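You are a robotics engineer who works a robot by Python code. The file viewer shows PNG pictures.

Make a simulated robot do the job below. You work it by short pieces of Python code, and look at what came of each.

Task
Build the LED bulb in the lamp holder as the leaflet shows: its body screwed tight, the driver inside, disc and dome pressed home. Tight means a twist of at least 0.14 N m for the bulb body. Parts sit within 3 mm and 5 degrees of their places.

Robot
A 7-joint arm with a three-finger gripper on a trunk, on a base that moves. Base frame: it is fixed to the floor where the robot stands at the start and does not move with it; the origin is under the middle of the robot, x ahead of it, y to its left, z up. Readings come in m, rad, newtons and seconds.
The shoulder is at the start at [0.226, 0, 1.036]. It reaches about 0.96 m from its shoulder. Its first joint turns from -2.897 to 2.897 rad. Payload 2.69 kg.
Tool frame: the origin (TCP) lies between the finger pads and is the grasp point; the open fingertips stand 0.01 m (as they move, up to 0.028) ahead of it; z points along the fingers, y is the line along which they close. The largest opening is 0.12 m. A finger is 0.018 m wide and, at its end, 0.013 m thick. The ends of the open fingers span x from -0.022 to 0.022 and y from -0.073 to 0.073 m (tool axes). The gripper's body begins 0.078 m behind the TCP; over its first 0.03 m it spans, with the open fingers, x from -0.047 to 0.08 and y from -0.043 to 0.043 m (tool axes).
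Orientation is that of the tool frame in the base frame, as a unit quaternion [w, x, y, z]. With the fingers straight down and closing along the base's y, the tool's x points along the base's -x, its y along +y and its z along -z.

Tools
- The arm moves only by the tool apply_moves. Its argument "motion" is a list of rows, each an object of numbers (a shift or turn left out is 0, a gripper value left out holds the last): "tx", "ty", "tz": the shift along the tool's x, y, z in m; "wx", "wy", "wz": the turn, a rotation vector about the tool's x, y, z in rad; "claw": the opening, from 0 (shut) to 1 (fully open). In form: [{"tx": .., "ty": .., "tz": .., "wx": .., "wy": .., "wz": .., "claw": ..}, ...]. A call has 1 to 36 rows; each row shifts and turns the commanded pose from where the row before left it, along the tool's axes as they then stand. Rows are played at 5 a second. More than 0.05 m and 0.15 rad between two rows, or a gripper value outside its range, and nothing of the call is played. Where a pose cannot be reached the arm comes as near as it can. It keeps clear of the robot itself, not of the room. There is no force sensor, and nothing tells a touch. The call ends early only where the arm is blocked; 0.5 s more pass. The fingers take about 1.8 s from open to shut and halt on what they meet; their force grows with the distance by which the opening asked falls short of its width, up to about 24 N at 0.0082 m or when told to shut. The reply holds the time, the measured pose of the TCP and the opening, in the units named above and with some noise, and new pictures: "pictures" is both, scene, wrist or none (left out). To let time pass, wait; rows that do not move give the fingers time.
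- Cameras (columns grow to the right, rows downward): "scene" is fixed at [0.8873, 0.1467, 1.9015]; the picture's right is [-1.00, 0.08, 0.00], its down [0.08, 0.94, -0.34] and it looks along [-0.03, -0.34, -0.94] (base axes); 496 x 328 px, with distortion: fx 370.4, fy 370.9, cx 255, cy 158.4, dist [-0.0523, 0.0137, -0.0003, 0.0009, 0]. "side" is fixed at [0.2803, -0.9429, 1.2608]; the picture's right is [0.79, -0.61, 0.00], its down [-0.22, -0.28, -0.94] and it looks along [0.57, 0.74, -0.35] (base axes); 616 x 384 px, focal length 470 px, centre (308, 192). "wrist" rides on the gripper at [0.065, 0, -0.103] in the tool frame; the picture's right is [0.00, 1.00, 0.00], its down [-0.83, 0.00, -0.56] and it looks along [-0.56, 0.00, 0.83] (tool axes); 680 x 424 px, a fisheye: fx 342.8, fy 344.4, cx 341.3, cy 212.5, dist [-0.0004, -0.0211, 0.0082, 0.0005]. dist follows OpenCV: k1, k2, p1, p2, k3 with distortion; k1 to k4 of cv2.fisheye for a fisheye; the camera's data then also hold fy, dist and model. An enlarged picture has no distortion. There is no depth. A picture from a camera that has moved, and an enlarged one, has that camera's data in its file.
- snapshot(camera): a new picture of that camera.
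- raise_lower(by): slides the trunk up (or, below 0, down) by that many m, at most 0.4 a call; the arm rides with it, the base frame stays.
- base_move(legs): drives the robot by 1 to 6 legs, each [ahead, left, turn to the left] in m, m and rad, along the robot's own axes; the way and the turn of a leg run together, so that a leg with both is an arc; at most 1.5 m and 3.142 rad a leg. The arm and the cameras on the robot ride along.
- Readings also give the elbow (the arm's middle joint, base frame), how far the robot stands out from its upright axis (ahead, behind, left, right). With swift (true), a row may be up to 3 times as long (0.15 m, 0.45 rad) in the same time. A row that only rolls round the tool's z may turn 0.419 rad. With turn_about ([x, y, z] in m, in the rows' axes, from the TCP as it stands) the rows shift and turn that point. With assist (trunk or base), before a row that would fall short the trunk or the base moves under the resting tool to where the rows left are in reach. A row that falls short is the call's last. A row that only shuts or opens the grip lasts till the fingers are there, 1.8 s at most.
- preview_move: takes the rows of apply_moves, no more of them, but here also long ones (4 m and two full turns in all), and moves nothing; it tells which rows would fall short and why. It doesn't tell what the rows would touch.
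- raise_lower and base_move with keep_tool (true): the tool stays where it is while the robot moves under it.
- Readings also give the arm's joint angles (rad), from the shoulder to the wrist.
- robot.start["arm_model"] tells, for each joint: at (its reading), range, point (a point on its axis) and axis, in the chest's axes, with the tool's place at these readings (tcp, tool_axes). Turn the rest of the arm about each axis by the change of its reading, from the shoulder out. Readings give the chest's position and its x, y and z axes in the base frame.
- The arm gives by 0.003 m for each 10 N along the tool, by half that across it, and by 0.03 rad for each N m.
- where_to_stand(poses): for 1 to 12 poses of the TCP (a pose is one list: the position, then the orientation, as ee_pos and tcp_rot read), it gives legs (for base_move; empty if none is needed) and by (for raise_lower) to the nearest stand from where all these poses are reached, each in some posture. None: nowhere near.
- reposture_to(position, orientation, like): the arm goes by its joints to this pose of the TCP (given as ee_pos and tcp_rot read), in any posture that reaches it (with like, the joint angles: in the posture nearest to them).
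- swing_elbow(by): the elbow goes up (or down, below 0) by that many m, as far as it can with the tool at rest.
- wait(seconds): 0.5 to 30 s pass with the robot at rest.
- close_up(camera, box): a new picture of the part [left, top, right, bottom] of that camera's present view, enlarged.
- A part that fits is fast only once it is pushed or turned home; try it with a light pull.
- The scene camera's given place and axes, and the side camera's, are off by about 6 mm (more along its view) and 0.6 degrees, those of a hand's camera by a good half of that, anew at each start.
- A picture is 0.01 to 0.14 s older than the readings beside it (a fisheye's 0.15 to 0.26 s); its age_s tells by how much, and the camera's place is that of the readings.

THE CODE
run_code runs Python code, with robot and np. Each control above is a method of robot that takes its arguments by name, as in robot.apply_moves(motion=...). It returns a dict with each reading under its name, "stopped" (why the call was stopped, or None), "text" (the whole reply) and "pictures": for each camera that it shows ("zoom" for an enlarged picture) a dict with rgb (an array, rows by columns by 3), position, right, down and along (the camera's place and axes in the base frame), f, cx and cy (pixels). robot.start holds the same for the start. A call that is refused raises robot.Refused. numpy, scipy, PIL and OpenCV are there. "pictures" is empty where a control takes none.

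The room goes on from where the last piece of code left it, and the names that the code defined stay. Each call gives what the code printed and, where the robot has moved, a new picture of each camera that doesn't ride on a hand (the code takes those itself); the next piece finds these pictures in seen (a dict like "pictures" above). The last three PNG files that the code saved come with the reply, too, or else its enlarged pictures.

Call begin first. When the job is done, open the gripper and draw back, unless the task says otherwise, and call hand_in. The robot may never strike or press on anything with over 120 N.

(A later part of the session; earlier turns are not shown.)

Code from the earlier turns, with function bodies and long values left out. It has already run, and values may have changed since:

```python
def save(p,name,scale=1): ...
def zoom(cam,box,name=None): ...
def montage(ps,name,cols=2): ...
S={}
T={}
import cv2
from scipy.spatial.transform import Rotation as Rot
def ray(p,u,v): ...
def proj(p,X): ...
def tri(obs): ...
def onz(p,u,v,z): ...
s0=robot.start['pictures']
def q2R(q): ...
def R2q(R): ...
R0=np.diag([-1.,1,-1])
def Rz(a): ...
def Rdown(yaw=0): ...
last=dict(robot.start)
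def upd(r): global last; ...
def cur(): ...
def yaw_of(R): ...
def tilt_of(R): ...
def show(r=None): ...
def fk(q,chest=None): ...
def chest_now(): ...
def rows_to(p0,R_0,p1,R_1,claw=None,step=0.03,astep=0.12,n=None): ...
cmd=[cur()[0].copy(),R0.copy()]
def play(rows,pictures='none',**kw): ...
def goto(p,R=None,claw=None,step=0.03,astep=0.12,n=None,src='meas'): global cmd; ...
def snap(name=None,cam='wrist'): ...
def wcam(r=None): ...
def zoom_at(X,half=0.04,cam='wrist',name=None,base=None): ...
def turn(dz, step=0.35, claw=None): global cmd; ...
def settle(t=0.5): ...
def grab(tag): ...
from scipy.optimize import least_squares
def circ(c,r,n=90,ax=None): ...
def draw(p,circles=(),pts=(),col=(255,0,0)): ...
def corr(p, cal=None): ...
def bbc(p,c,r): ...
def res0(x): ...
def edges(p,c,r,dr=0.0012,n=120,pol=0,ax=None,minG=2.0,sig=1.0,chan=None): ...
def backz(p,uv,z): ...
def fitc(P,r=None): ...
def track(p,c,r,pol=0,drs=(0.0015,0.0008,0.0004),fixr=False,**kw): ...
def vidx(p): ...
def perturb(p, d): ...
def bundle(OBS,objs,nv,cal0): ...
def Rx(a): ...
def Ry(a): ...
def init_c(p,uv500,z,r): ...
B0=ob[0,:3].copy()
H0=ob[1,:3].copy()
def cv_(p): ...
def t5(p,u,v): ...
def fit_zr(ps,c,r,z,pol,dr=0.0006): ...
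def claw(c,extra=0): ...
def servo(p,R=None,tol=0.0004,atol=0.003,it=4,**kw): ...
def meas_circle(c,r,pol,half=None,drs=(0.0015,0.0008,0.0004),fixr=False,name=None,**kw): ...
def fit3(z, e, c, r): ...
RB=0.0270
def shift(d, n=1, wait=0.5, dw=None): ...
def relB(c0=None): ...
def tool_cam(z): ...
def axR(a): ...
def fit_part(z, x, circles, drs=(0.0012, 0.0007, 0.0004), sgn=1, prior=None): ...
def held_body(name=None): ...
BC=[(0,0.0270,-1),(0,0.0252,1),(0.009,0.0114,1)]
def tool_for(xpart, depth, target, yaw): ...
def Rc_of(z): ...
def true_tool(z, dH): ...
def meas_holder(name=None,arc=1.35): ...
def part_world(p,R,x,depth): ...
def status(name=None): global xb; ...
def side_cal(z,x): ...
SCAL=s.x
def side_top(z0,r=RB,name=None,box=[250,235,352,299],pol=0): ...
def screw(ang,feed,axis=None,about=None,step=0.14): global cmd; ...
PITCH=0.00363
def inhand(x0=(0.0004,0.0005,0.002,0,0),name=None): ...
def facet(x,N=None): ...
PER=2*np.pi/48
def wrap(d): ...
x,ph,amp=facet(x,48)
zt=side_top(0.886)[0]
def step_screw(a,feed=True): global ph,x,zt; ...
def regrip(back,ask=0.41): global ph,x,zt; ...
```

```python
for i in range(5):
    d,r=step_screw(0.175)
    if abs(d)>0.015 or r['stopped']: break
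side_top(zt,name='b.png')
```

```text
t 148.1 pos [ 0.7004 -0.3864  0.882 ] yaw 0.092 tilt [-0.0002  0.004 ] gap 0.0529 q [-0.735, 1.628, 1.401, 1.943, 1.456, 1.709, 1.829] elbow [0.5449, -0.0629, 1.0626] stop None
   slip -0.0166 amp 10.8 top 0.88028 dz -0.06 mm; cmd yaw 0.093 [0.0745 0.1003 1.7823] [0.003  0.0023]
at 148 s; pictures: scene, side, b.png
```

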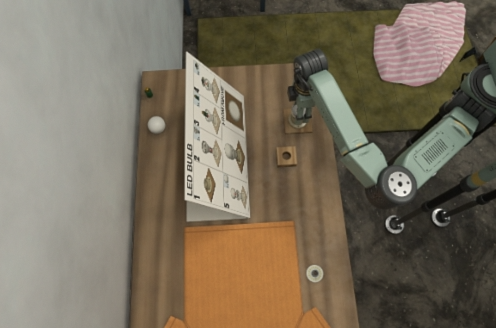

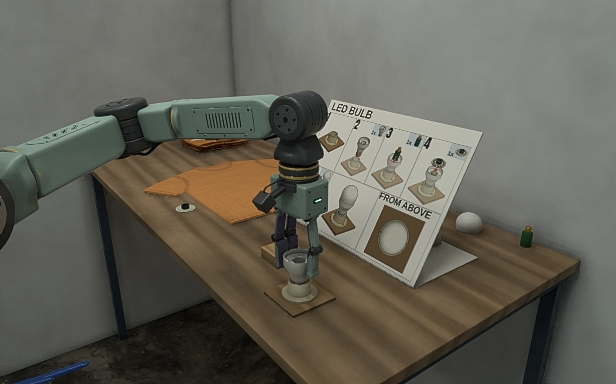

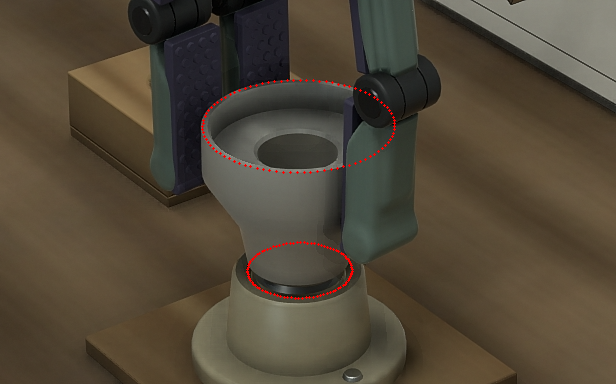

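```python
def yaw_vis(ref=None):
    # picture of the surroundings (plate, leaflet, table) for comparing the hand's true turn
    return snap()
def rot_between(a,b,zs=None):
    # turn of the hand about its z between two full wrist pictures, from table texture
    ga=cv2.cvtColor(a['rgb'],cv2.COLOR_RGB2GRAY); gb=cv2.cvtColor(b['rgb'],cv2.COLOR_RGB2GRAY)
    mask=np.zeros_like(ga); mask[5:110,120:560]=255; mask[275:365,235:420]=255; mask[60:280,20:140]=255; mask[60:250,540:660]=255; mask[85:260,235:425]=0
    p0=cv2.goodFeaturesToTrack(ga,200,0.01,5,mask=mask); p1,st,err=cv2.calcOpticalFlowPyrLK(ga,gb,p0,None,winSize=(15,15),maxLevel=3)
    p0=p0[st[:,0]==1,0];p1=p1[st[:,0]==1,0]; ta=tool_cam(a)
    X=np.array([ (lambda o,d:o+d*((0.08-o[2])/d[2]))(*ray(ta,*u)) for u in p0]); ok=np.linalg.norm(X[:,:2],axis=1)<0.3
    X=X[ok];p1=p1[ok]
    s=least_squares(lambda v:(proj(ta,Rot.from_rotvec(v[:3]).inv().apply(X-v[3:]))-p1).ravel(),np.zeros(6),loss='cauchy',f_scale=0.3,x_scale=0.001)
    return s.x,len(X),np.median(np.abs(s.fun))
a0=snap()
for i in range(3):
    d,r=step_screw(0.04,feed=False); a1=snap(); print('   true turn',rot_between(a0,a1)); a0=a1
q_before=last['joint angles']
claw(0.55); settle(); show(); a1=snap(); print('on release',rot_between(a0,a1)); print(facet(inhand(),48),ph)
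save(a1,'a.png')
```

```text
t 149.0 pos [ 0.7005 -0.3864  0.882 ] yaw 0.062 tilt [0.0019 0.0021] gap 0.0529 q [-0.733, 1.628, 1.401, 1.941, 1.456, 1.71, 1.862] elbow [0.5456, -0.0631, 1.0633] stop None
   slip -0.0015 amp 11.1 top 0.88018 dz -0.10 mm; cmd yaw 0.053 [0.0759 0.1062 1.794 ] [0.003  0.0016]
   true turn (array([-0.0013,  0.0034,  0.0305, -0.0003, -0.0009, -0.0005]), 45, np.float64(0.4814413874596255))
t 149.9 pos [ 0.7003 -0.3864  0.882 ] yaw 0.018 tilt [-0.002  0.002] gap 0.0529 q [-0.735, 1.627, 1.4, 1.943, 1.457, 1.71, 1.904] elbow [0.5486, -0.0612, 1.0666] stop None
   slip 0.0006 amp 11.1 top 0.88016 dz -0.02 mm; cmd yaw 0.013 [0.0702 0.0989 1.8199] [0.0025 0.0007]
   true turn (array([-0.0008,  0.0005,  0.0412,  0.0002, -0.0005, -0.0003]), 27, np.float64(0.7008839998013343))
t 150.8 pos [ 0.7003 -0.3864  0.882 ] yaw -0.026 tilt [ 0.002 -0.   ] gap 0.0529 q [-0.735, 1.625, 1.398, 1.944, 1.459, 1.71, 1.944] elbow [0.5445, -0.064, 1.0644] stop None
   slip 0.0003 amp 11.8 top 0.88006 dz -0.10 mm; cmd yaw -0.027 [0.053  0.0918 1.8429] [0.0016 0.0012]
   true turn (array([ 0.002 ,  0.0009,  0.0408, -0.    ,  0.0001, -0.0001]), 30, np.float64(0.3534976982548841))
t 152.8 pos [ 0.7007 -0.3867  0.8832] yaw -0.026 tilt [ 0.002 -0.   ] gap 0.0663 q [-0.735, 1.625, 1.398, 1.944, 1.457, 1.712, 1.944] elbow [0.5445, -0.064, 1.0644] stop None
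on release (array([-0.0023,  0.0018, -0.003 ,  0.0007, -0.0007, -0.0008]), 26, np.float64(0.20580540656575863))
(array([-0.001 ,  0.    ,  0.0026,  0.0009,  0.0016]), -0.0651, np.float64(11.3)) 0.0639
at 153 s; pictures: scene, side, a.png
```

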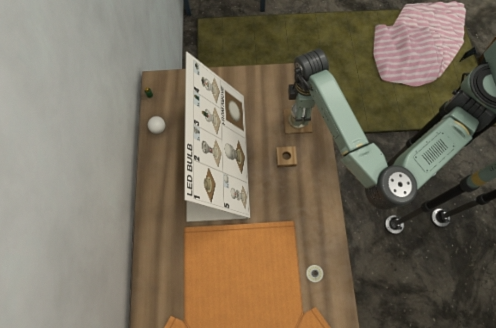

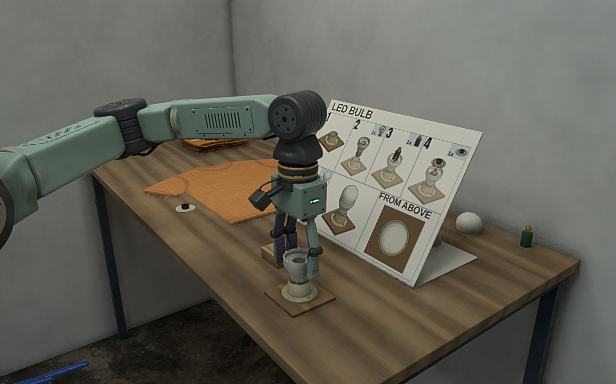

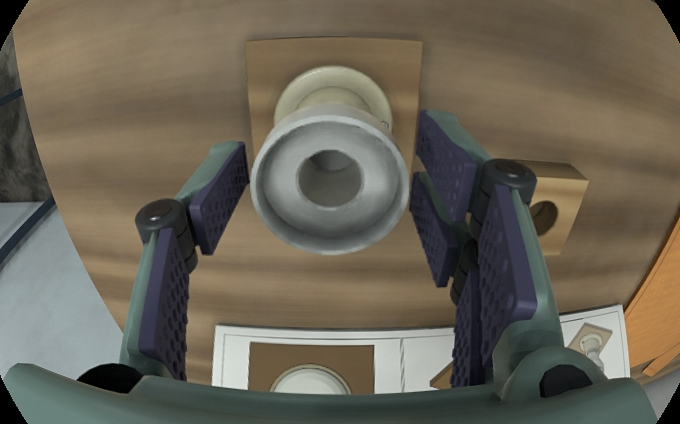

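```python
shift([0,0,-0.0025])
regrip(4.4)
shift([0,0,-0.0005])
bad=0
for i in range(16):
    d,r=step_screw(0.305)
    bad=bad+1 if abs(d)>0.012 else 0
    if bad>=1 or r['stopped']: break
side_top(zt,name='b.png')
```

```text
[-0.0001  0.0008  0.0004  0.0015 -0.0036]
t 160.0 pos [ 0.6999 -0.3853  0.8804] yaw -1.906 tilt [0.0037 0.0051] gap 0.0528 q [-0.756, 1.874, 1.566, 1.943, 1.29, 1.468, -2.407] elbow [0.5294, -0.0682, 1.1461] stop None
[-0.0001 -0.      0.0006  0.0024 -0.0042] 0.0117 12.1 0.88016
t 162.6 pos [ 0.6998 -0.3854  0.8802] yaw -2.211 tilt [0.0062 0.0054] gap 0.0528 q [-0.756, 1.852, 1.55, 1.944, 1.309, 1.491, -2.112] elbow [0.5277, -0.0683, 1.1396] stop None
   slip -0.0019 amp 11.9 top 0.88006 dz -0.10 mm; cmd yaw -2.215 [-0.019   0.0175  0.6139] [ 0.0024 -0.0061]
t 164.2 pos [ 0.6997 -0.3854  0.88  ] yaw -2.515 tilt [-0.0006  0.0019] gap 0.0528 q [-0.754, 1.827, 1.534, 1.941, 1.321, 1.513, -1.81] elbow [0.5343, -0.0683, 1.1297] stop None
   slip -0.0119 amp 12.6 top 0.87988 dz -0.18 mm; cmd yaw -2.520 [0.2146 0.0442 0.5119] [-0.0015 -0.0017]
t 165.7 pos [ 0.702  -0.3855  0.8787] yaw -2.818 tilt [0.0059 0.001 ] gap 0.0524 q [-0.756, 1.805, 1.52, 1.943, 1.342, 1.532, -1.515] elbow [0.5336, -0.0631, 1.1233] stop None
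   slip -0.0331 amp 10.9 top 0.87994 dz 0.06 mm; cmd yaw -2.825 [-1.1183  0.2038 -0.0333] [ 0.0003 -0.0053]
at 166 s; pictures: scene, side, b.png
```

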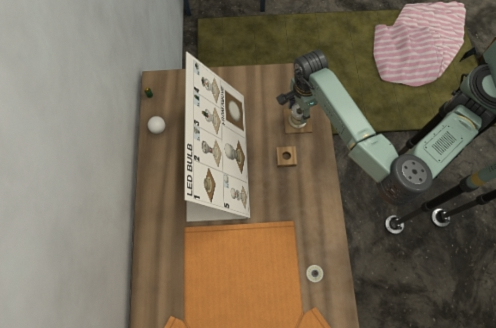

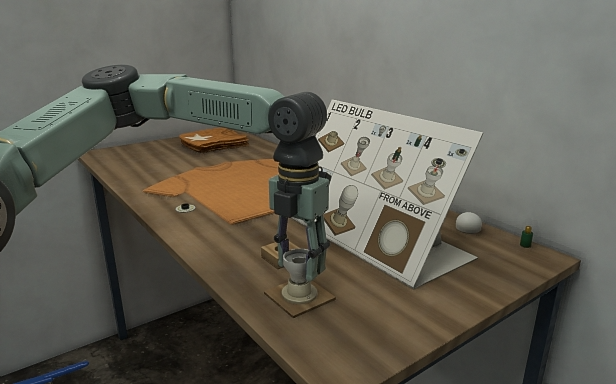

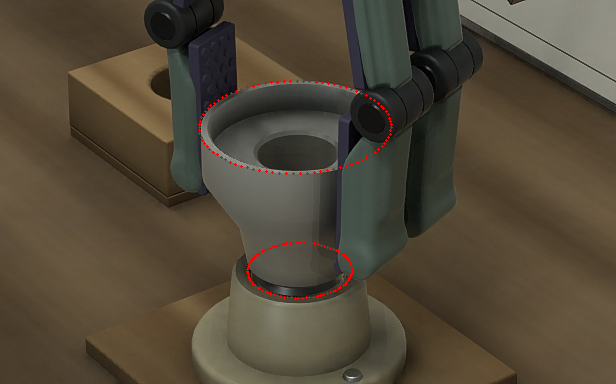

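```python
a0=snap()
for i in range(4):
    d,r=step_screw(0.04,feed=False); a1=snap(); print('   true turn',rot_between(a0,a1)); a0=a1
claw(0.55); settle(); show(); a1=snap(); print('on release',rot_between(a0,a1)); print(facet(inhand(),48),ph)
save(a1,'a.png')
```

```text
t 166.7 pos [ 0.7023 -0.3855  0.8786] yaw -2.859 tilt [0.0076 0.0031] gap 0.0524 q [-0.756, 1.803, 1.518, 1.944, 1.346, 1.532, -1.475] elbow [0.5381, -0.065, 1.1232] stop None
   slip -0.0448 amp 10.9 top 0.87988 dz -0.06 mm; cmd yaw -2.865 [-1.4338  0.1362 -0.1426] [ 0.0012 -0.007 ]
   true turn (array([-0.0012,  0.002 ,  0.041 ,  0.0004, -0.0016,  0.0001]), 194, np.float64(0.19036607248509085))
t 167.7 pos [ 0.703  -0.386   0.8803] yaw -2.903 tilt [0.0057 0.0027] gap 0.0524 q [-0.754, 1.799, 1.517, 1.941, 1.346, 1.538, -1.428] elbow [0.5343, -0.0626, 1.1194] stop None
   slip -0.0322 amp 10.4 top 0.87990 dz 0.02 mm; cmd yaw -2.905 [-2.073   0.0639 -0.226 ] [ 0.0014 -0.0036]
   true turn (array([ 0.0003, -0.0024,  0.0373,  0.    , -0.0014, -0.0002]), 196, np.float64(0.15634835093769084))
t 168.7 pos [ 0.7013 -0.3857  0.8799] yaw -2.941 tilt [0.002  0.0002] gap 0.0521 q [-0.754, 1.796, 1.515, 1.941, 1.344, 1.541, -1.389] elbow [0.5359, -0.0675, 1.116] stop None
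   slip -0.0504 amp 10.7 top 0.87988 dz -0.02 mm; cmd yaw -2.945 [-0.8783 -0.0455 -0.2186] [0.0008 0.0002]
   true turn (array([ 0.0004, -0.0042,  0.0482, -0.0004, -0.0021, -0.0002]), 193, np.float64(0.14574173397085133))
t 169.7 pos [ 0.7009 -0.3859  0.8799] yaw -2.983 tilt [ 0.0041 -0.0017] gap 0.0523 q [-0.756, 1.792, 1.513, 1.943, 1.347, 1.541, -1.351] elbow [0.5352, -0.0651, 1.1183] stop None
   slip -0.0407 amp 10.5 top 0.87986 dz -0.02 mm; cmd yaw -2.985 [-0.4575 -0.1136 -0.2356] [ 0.0019 -0.0022]
   true turn (array([-0.0013,  0.0028,  0.0407,  0.0002, -0.0018, -0.    ]), 194, np.float64(0.1766830669936894))
t 170.7 pos [ 0.7007 -0.3862  0.8797] yaw -2.983 tilt [ 0.0041 -0.0017] gap 0.0657 q [-0.757, 1.792, 1.511, 1.946, 1.347, 1.541, -1.351] elbow [0.5352, -0.0651, 1.1183] stop None
on release (array([-0.0005,  0.0005, -0.0003, -0.0002, -0.0002, -0.0002]), 193, np.float64(0.31610640231335196))
(array([ 0.0006,  0.0001, -0.0002,  0.0017, -0.0038]), 0.0595, np.float64(10.9)) 0.0585
at 171 s; pictures: scene, side, a.png
```

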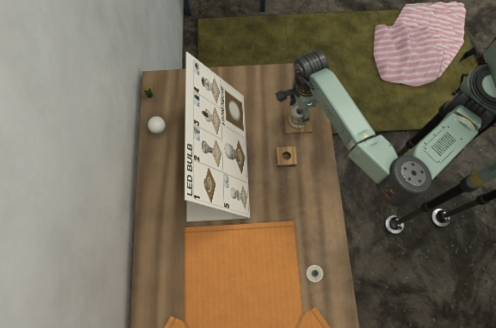

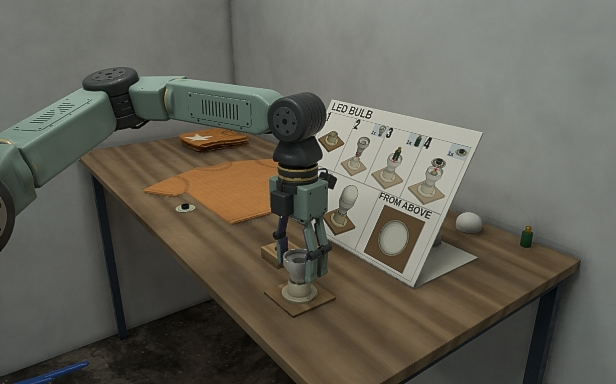

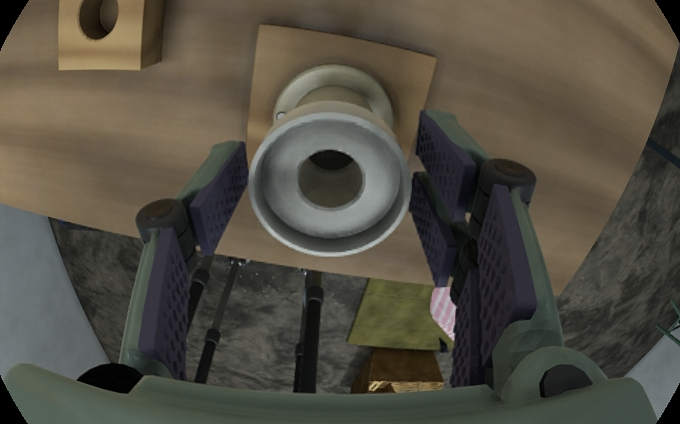

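```python
shift([0,0,0.009]); shift([0,0,-0.002]); x=inhand([0.0004,0.0002,0.007,0,0]); print(x)
claw(0.47); claw(0.41); settle(); show(); x=inhand(x); z00=x[2]; c00=cmd[0][2]; r00=last['ee_pos'][2]; print(x)
for i in range(8):
    shift([0,0,-0.0015]); x=inhand(x)
    print('cmd down %.1f  slid %.2f  read down %.1f gap %.4f'%((c00-cmd[0][2])*1000,(z00-x[2])*1000,(r00-last['ee_pos'][2])*1000,last['finger_gap']),last['stopped'])
    if z00-x[2]>0.003: break
claw(0.55); settle(); x=inhand([x[0],x[1],z00-(c00-cmd[0][2]),0,0]); print('released: slid %.2f'%((z00-x[2])*1000)); show()
```

```text
[ 0.0006  0.0001  0.0068  0.002  -0.0028]
t 174.5 pos [ 0.701  -0.3865  0.8866] yaw -2.983 tilt [ 0.0041 -0.0017] gap 0.0531 q [-0.757, 1.801, 1.501, 1.943, 1.333, 1.55, -1.349] elbow [0.5352, -0.0643, 1.1215] stop None
[ 0.0006 -0.0001  0.0069  0.0022 -0.0036]
cmd down 1.5  slid 0.01  read down 0.0 gap 0.0531 None
cmd down 3.0  slid 0.01  read down 0.0 gap 0.0531 None
cmd down 4.5  slid 0.18  read down 0.2 gap 0.0531 None
cmd down 6.0  slid 2.44  read down 2.2 gap 0.0525 None
cmd down 7.5  slid 4.06  read down 3.9 gap 0.0525 None
released: slid 6.99
t 180.7 pos [ 0.7015 -0.3861  0.8795] yaw -2.989 tilt [-0.004  -0.0003] gap 0.066 q [-0.754, 1.792, 1.513, 1.941, 1.34, 1.545, -1.344] elbow [0.5346, -0.0652, 1.1165] stop None
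at 181 s; pictures: scene, side, 515_zoom.png, 518_zoom.png, 521_zoom.png
```

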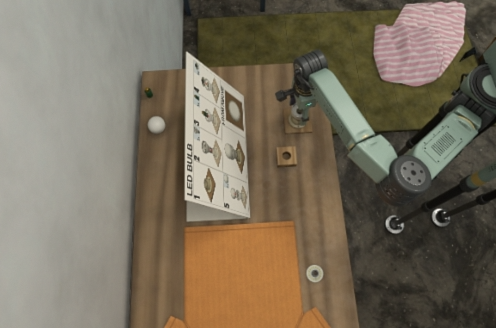

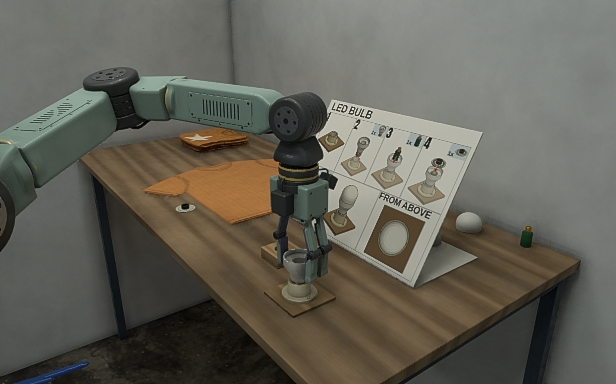

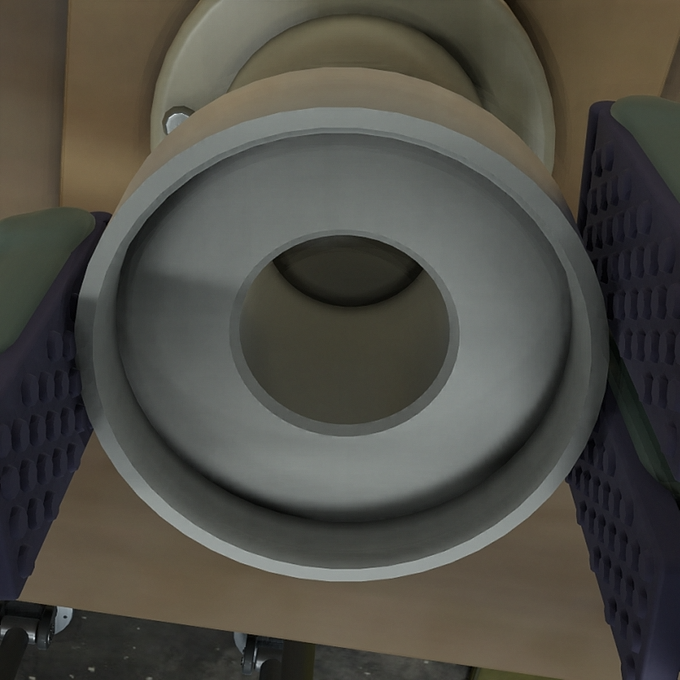

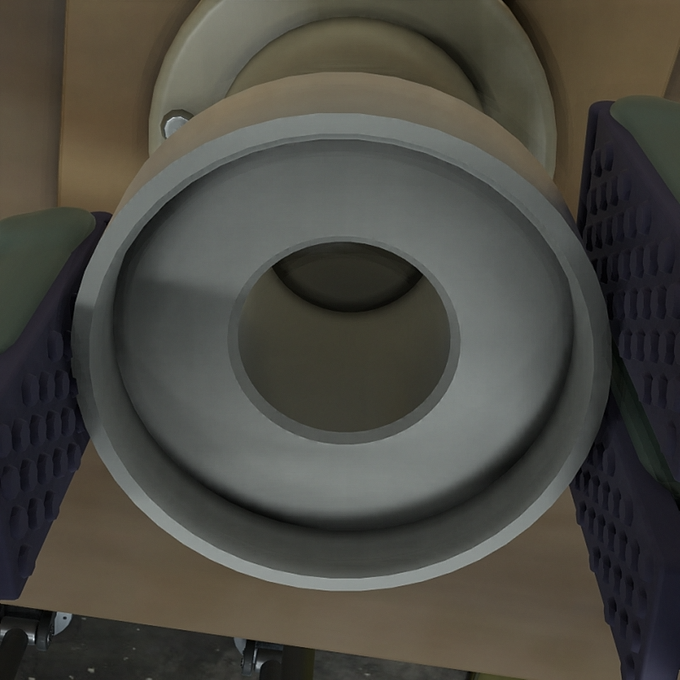

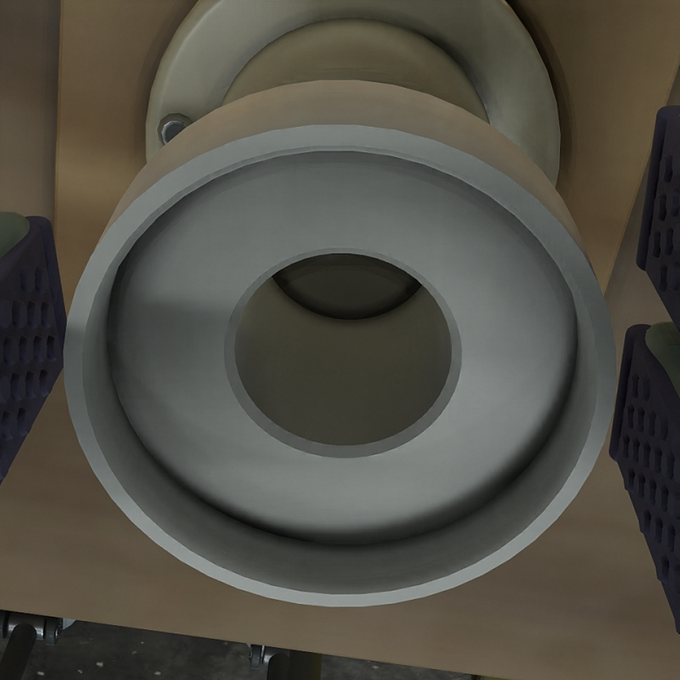

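```python
claw(0.47); claw(0.37); settle(); x=inhand(x); x,ph,amp=facet(x,48)
a0=snap()
for i in range(4):
    d,r=step_screw(0.045,feed=False); a1=snap(); print('   true turn',rot_between(a0,a1)[0][2]); a0=a1
claw(0.62); settle()
shift([0,0,0.06],n=3); show()
print(side_top(0.88,name='b.png'))
c,r,z,e=meas_circle([H0[0],H0[1],0.8799],RB,-1,name='a.png'); print(fit3(z,e,c,RB))
```

```text
t 183.9 pos [ 0.7006 -0.3862  0.879 ] yaw -2.997 tilt [-0.002  -0.0001] gap 0.0524 q [-0.752, 1.792, 1.515, 1.939, 1.342, 1.545, -1.333] elbow [0.5347, -0.066, 1.1176] stop None
   slip -0.0080 amp 10.6 top 0.87996 dz 0.10 mm; cmd yaw -3.030 [ 0.2788 -0.1259 -0.7976] [0.0005 0.0029]
   true turn 0.011019398263696653
t 184.9 pos [ 0.7    -0.3858  0.879 ] yaw -3.070 tilt [-0.0021  0.0019] gap 0.0524 q [-0.754, 1.787, 1.511, 1.943, 1.346, 1.55, -1.264] elbow [0.5383, -0.0651, 1.118] stop None
   slip 0.0582 amp 10.9 top 0.87998 dz 0.02 mm; cmd yaw -3.075 [ 0.7431  0.2134 -0.8167] [-0.001  0.003]
   true turn 0.07200266925172528
t 185.8 pos [ 0.7004 -0.3857  0.879 ] yaw -3.100 tilt [-0.0041  0.0039] gap 0.0524 q [-0.754, 1.785, 1.51, 1.941, 1.347, 1.552, -1.234] elbow [0.5346, -0.0626, 1.1144] stop None
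   slip -0.0286 amp 9.5 top 0.88000 dz 0.02 mm; cmd yaw -3.120 [ 0.3553  0.2642 -0.8142] [-0.0012  0.0031]
   true turn 0.03169948520808997
t 186.8 pos [ 0.7007 -0.3853  0.8792] yaw 3.138 tilt [-0.002  0.002] gap 0.0524 q [-0.752, 1.766, 1.501, 1.939, 1.363, 1.566, -1.19] elbow [0.5358, -0.0616, 1.1086] stop None
   slip -0.0505 amp 10.0 top 0.87982 dz -0.18 mm; cmd yaw 3.118 [-0.2137  0.3079 -0.8843] [-0.0008  0.0025]
   true turn 0.04733912931300181
t 189.7 pos [ 0.7005 -0.3865  0.9405] yaw 3.120 tilt [-0.002  0.   ] gap 0.0744 q [-0.75, 1.841, 1.4, 1.894, 1.258, 1.642, -1.157] elbow [0.5316, -0.0684, 1.1388] stop None
(np.float64(0.87986), np.float64(-0.00075))
[ 0.7025 -0.3873  0.8801]
at 190 s; pictures: scene, side, b.png, a.png
```

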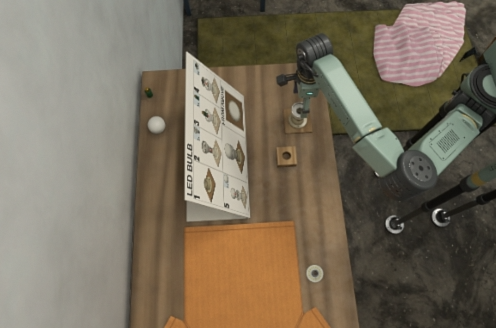

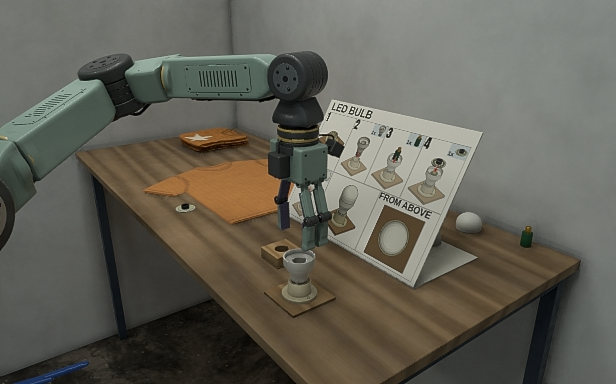

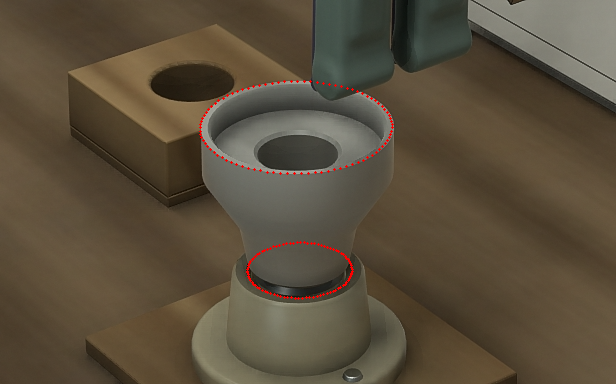

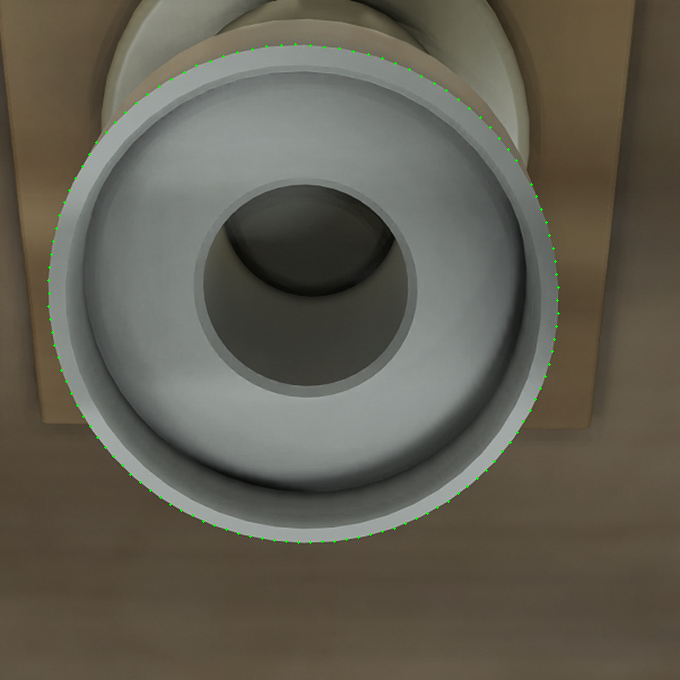

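```python
ZT=0.8799
goto([0.70,-0.42,1.06],cmd[1]); turn(3.12); settle(); show()
cmd[1]=Rdown(0)
V2=[]
def look(P,R,name=None):
    p_,R_=cur(); t=robot.preview_move(motion=rows_to(p_,R_,P,R,n=8))['text']
    if 'every row' not in t: print(t); return None
    goto(P,R); settle(); show(); v=corr(snap()); v['tcp']=cur(); V2.append(v)
    if name: save(v,name,2)
    return v
v=look([0.78,-0.60,1.05],Ry(-0.5)@R0,'a.png')
v['z1']=corr(zoom_at([1.18,-0.47,0.82],0.16)); save(v['z1'],'b.png')
```

```text
t 193.8 pos [ 0.6992 -0.4214  1.0596] yaw -0.004 tilt [ 0.002 -0.   ] gap 0.0744 q [-0.609, 1.92, 1.194, 1.684, 1.162, 1.88, 1.939] elbow [0.5458, -0.1152, 1.173] stop None
t 196.1 pos [ 0.7815 -0.5993  1.0483] yaw -0.002 tilt [0.4842 0.0072] gap 0.0744 q [-0.176, 1.977, 1.412, 1.534, 1.665, 1.646, 1.78] elbow [0.585, -0.2573, 1.1843] stop None
at 196 s; pictures: scene, side, a.png, b.png
```

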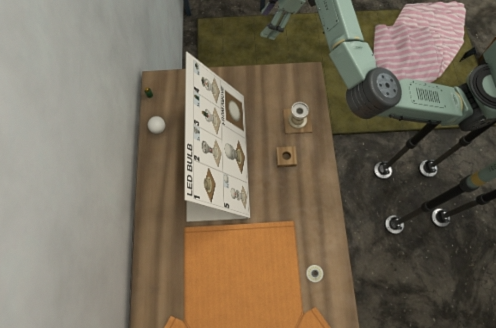

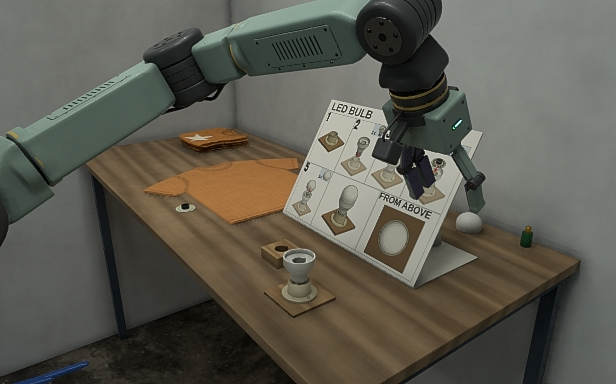

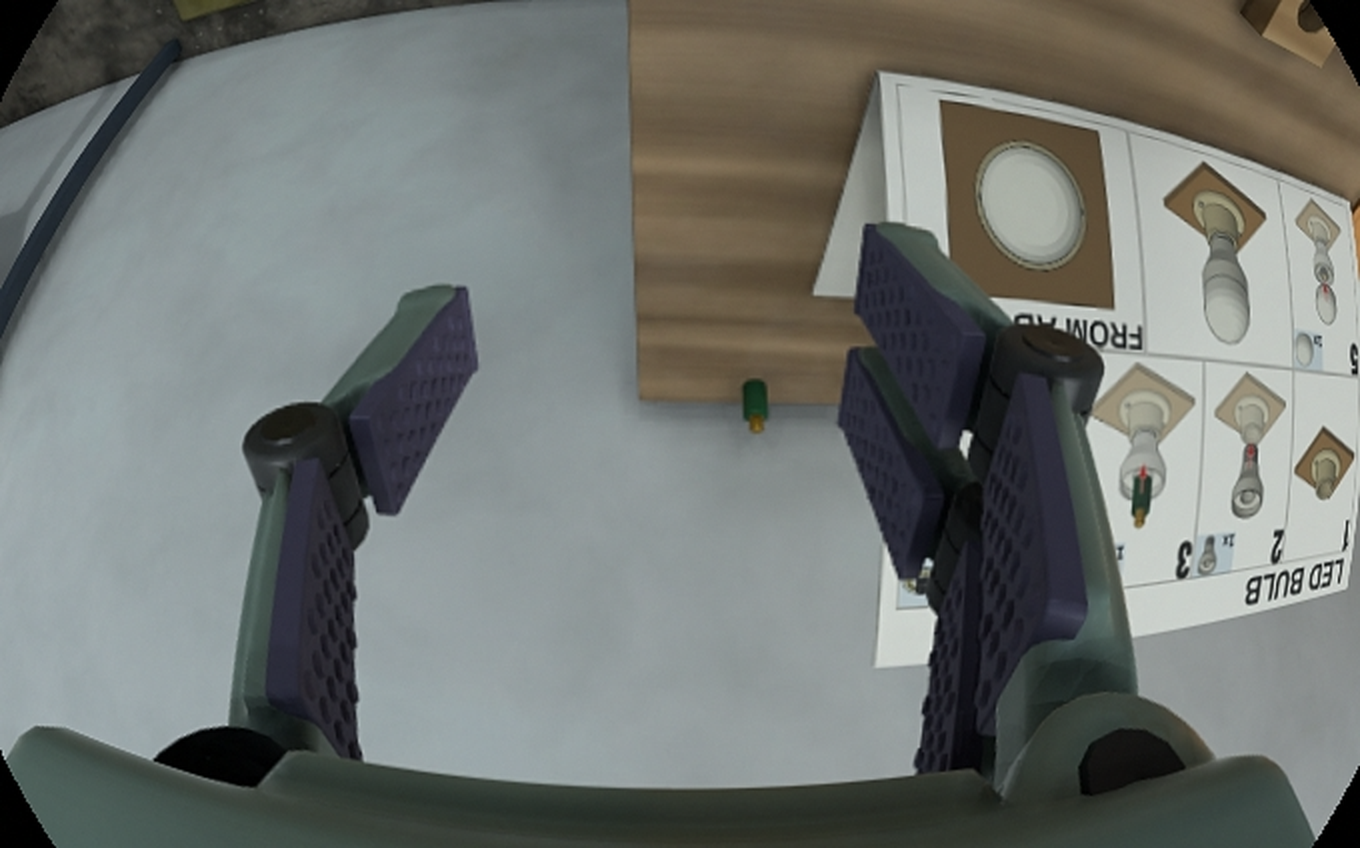

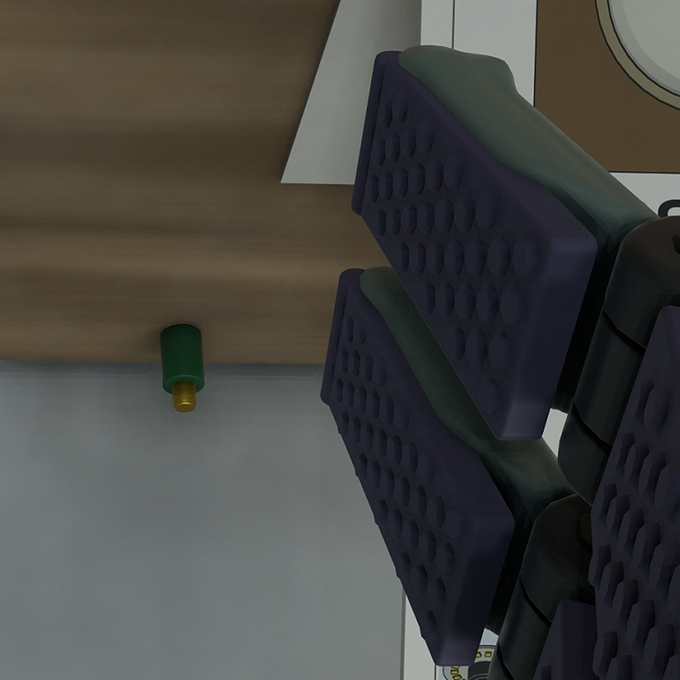

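```python
v=V2[0]; sd0=side_cal(s0['side'],SCAL); sdome=side_cal(S['dome'],SCAL)
D0,_=tri([(v['z1'],185,405),(sdome,503,941-768)]); print('driver top',D0,_)
LT=tri([(v,875/2-.25,666/2-.25),(sd0,483,131.5)]); print('leaflet top right',LT)
LBo=tri([(v,878/2-.25,71/2-.25),(sd0,414,287)]); print('leaflet bottom right',LBo)
LR=tri([(v['z1'],281,183),(sdome,200,1126-768)]); print('leaflet rear right',LR)
TC=tri([(v,639/2-.25,401/2-.25),(sd0,580,261)]); print('table corner',TC)
print('wall foot',onz(v,10/2,125/2,0),onz(v,300/2,25/2,0),onz(v,600/2,0,0), 'table leg? ',onz(v,178/2,45/2,0))
# calibrate the scene camera on these
PC2=[(T['holder'],(253,144),(H0[0],H0[1],0.8333)),(T['body'],(745-496,148),B0),(T['holder'],(162,101),(0.7454,-0.4329,0.8043)),(T['holder'],(334,235),(0.6572,-0.3412,0.8043)),(T['dome'],(705-496,365-324),D0),(s0['scene'],(186,52),LT[0])]
s=least_squares(lambda x:np.r_[np.concatenate([proj(side_cal(p,x),X)[0]-uv for p,uv,X in PC2]),x[:3]/0.01,x[3:]/0.008],np.zeros(6),x_scale=0.001); CCAL=s.x; print(CCAL,s.fun.round(1))
sc0=side_cal(s0['scene'],CCAL)
print('dome',tri([(sdome,145,915-768),(side_cal(T['dome'],CCAL),762-496,576-324)]))
print('disc',tri([(side_cal(S['disc'],SCAL),926-616,563-384),(side_cal(T['disc'],CCAL),244,483-324)]))
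print('leaf top left',tri([(sd0,331,99),(sc0,185,200)]))
for n,(u,vv,z) in dict(tf1=(322,62,0.7963),tf2=(358,326,0.7963),tb=(130,326,0.7963),tc=(143,71,0.7963),wallfoot=(183,20,0),wallfoot2=(183,55,0),mat=(330,133,0.01)).items(): print(n,onz(sc0,u,vv,z))
p=zoom('scene',[110,0,270,106]); save(p,'a.png',2)
p=zoom('side',[480,200,616,330]); save(p,'b.png',1.5)
```

```text
driver top [ 1.1976 -0.5278  0.8426] [0.0012, 0.0012]
leaflet top right (array([ 1.0335, -0.4943,  1.0641]), [0.0016, 0.0016])
leaflet bottom right (array([ 0.8741, -0.4956,  0.8063]), [0.0009, 0.0009])
leaflet rear right (array([ 1.0704, -0.4977,  0.8002]), [0.0003, 0.0003])
table corner (array([ 1.2235, -0.6299,  0.7985]), [0.0002, 0.0002])
wall foot [ 1.1998 -2.2539  0.    ] [ 1.2084 -1.2935  0.    ] [ 1.2415 -0.7267  0.    ] table leg?  [ 1.1742 -1.5899  0.    ]
[ 0.0049  0.0022 -0.0018  0.0044  0.0012  0.0201] [-0.4  0.5 -0.2 -0.9 -0.3  0.6  1.4  0.1 -0.2 -0.4 -1.9  1.1  0.5  0.2
 -0.2  0.5  0.2  2.5]
dome (array([ 1.1709, -0.4048,  0.8166]), [0.001, 0.001])
disc (array([0.7114, 0.1046, 0.8115]), [0.0001, 0.0001])
leaf top left (array([ 1.0361, -0.0751,  1.0678]), [0.001, 0.001])
tf1 [ 0.5827 -0.6154  0.7963]
tf2 [0.6076 0.2571 0.7963]
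tb [1.2466 0.2049 0.7963]
tc [ 1.2258 -0.6311  0.7963]
wallfoot [ 1.2135 -1.5499  0.    ]
wallfoot2 [ 1.2162 -1.2774  0.    ]
mat [ 0.392  -0.6739  0.01  ]
at 196 s; pictures: a.png, b.png
```

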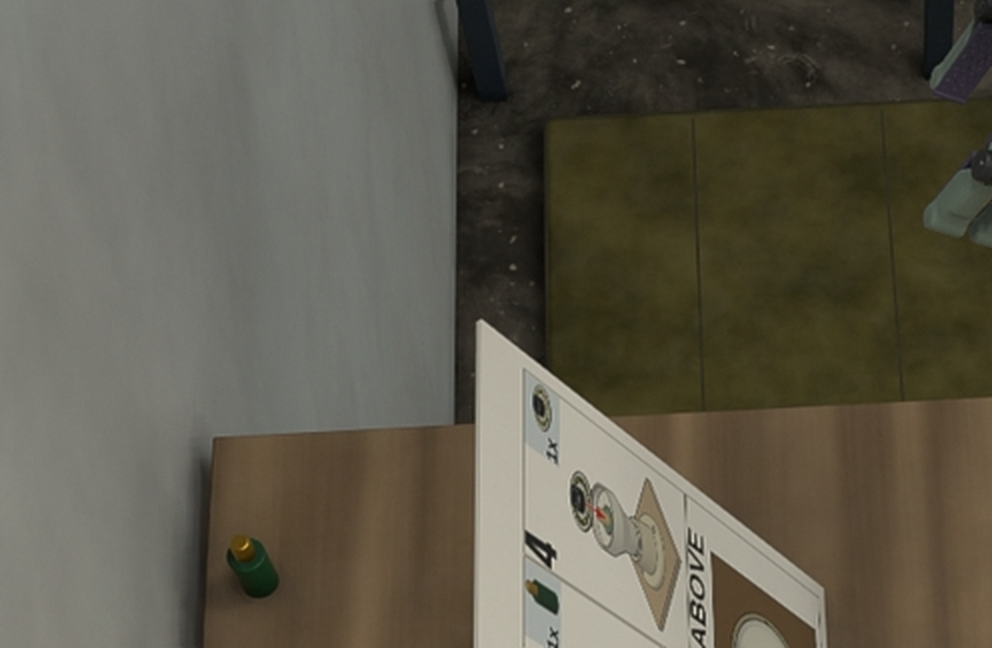

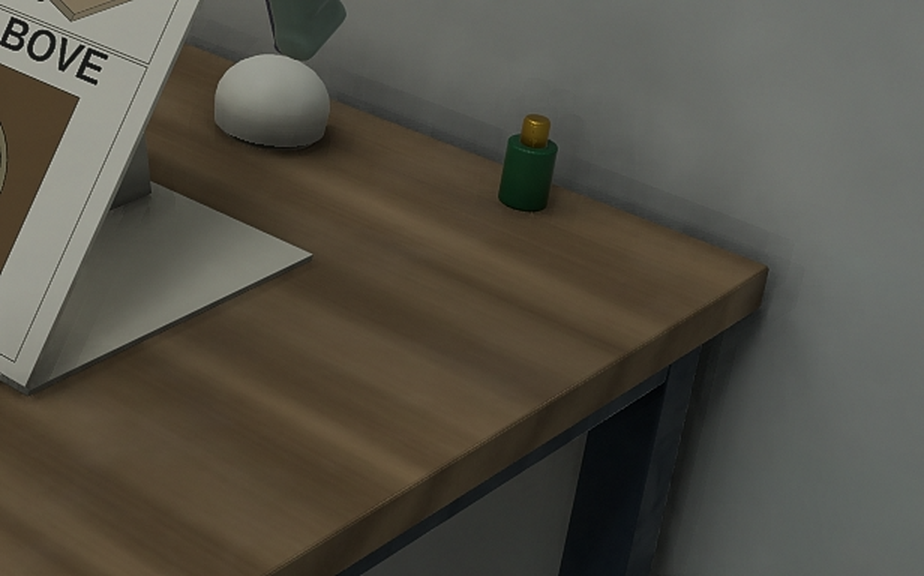

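```python
for P in ([1.5,-0.3,0.83],[1.35,-0.3,0.83],[1.25,-0.3,0.83],[1.19,-0.3,0.83],[1.19,-0.53,0.83],[1.19,-0.7,0.83],[1.19,-1.0,0.83],[0.7,-1.3,0.83]):
    print(P,robot.where_to_stand(poses=[P+[0,0,1,0]])['text'].replace('\n',' '))
v=look([0.62,-0.45,1.10],R0)
turn(-3.14); 
v=look([0.62,-0.45,1.10],Ry(0.5)@Rdown(np.pi),'a.png')
print(last['text'])
```

```text
[1.5, -0.3, 0.83] legs: None by: None
[1.35, -0.3, 0.83] legs: [[0.45, 0.075, 0.0]] by: 0.0
[1.25, -0.3, 0.83] legs: [[0.45, 0.075, 0.0]] by: 0.0
[1.19, -0.3, 0.83] legs: [[0.375, 0.0, 0.0]] by: 0.0
[1.19, -0.53, 0.83] legs: [[0.45, 0.075, 0.0]] by: 0.0
[1.19, -0.7, 0.83] legs: [[0.375, 0.0, 0.0], [0.0, 0.0, -0.262]] by: 0.0
[1.19, -1.0, 0.83] legs: None by: None
[0.7, -1.3, 0.83] legs: None by: None
t 198.6 pos [ 0.6193 -0.4499  1.1014] yaw 0.000 tilt [-0.002 -0.006] gap 0.0744 q [-0.576, 1.955, 1.04, 1.806, 1.033, 1.944, 1.7] elbow [0.5451, -0.1266, 1.184] stop None
t 202.7 pos [ 0.6202 -0.4503  1.1004] yaw 3.142 tilt [-0.4821  0.0039] gap 0.0744 q [-0.497, 2.021, 1.325, 1.496, 0.627, 2.016, -1.286] elbow [0.5523, -0.1578, 1.2013] stop None
time_s: 202.7
ee_pos: [0.6202, -0.4503, 1.1004]
tcp_rot: [-0.002, 0.969, 0.0, -0.249]
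finger_gap: 0.0744
joint angles: [-0.497, 2.021, 1.325, 1.496, 0.627, 2.016, -1.286]
elbow: [0.5523, -0.1578, 1.2013]
trunk travel left (down, up): [-0.613, 0.0]
robot x, y, heading: [0.0296, -0.2772, 0.0]
stands out: [0.762, 0.306, 0.306, 0.306]
chest position: [0.1555, -0.2795, 1.0354]
chest axes: [[1.0, 0.0, 0.0], [0.0, 1.0, 0.0], [0.0, 0.0, 1.0]]
at 203 s; pictures: scene, side, a.png
```

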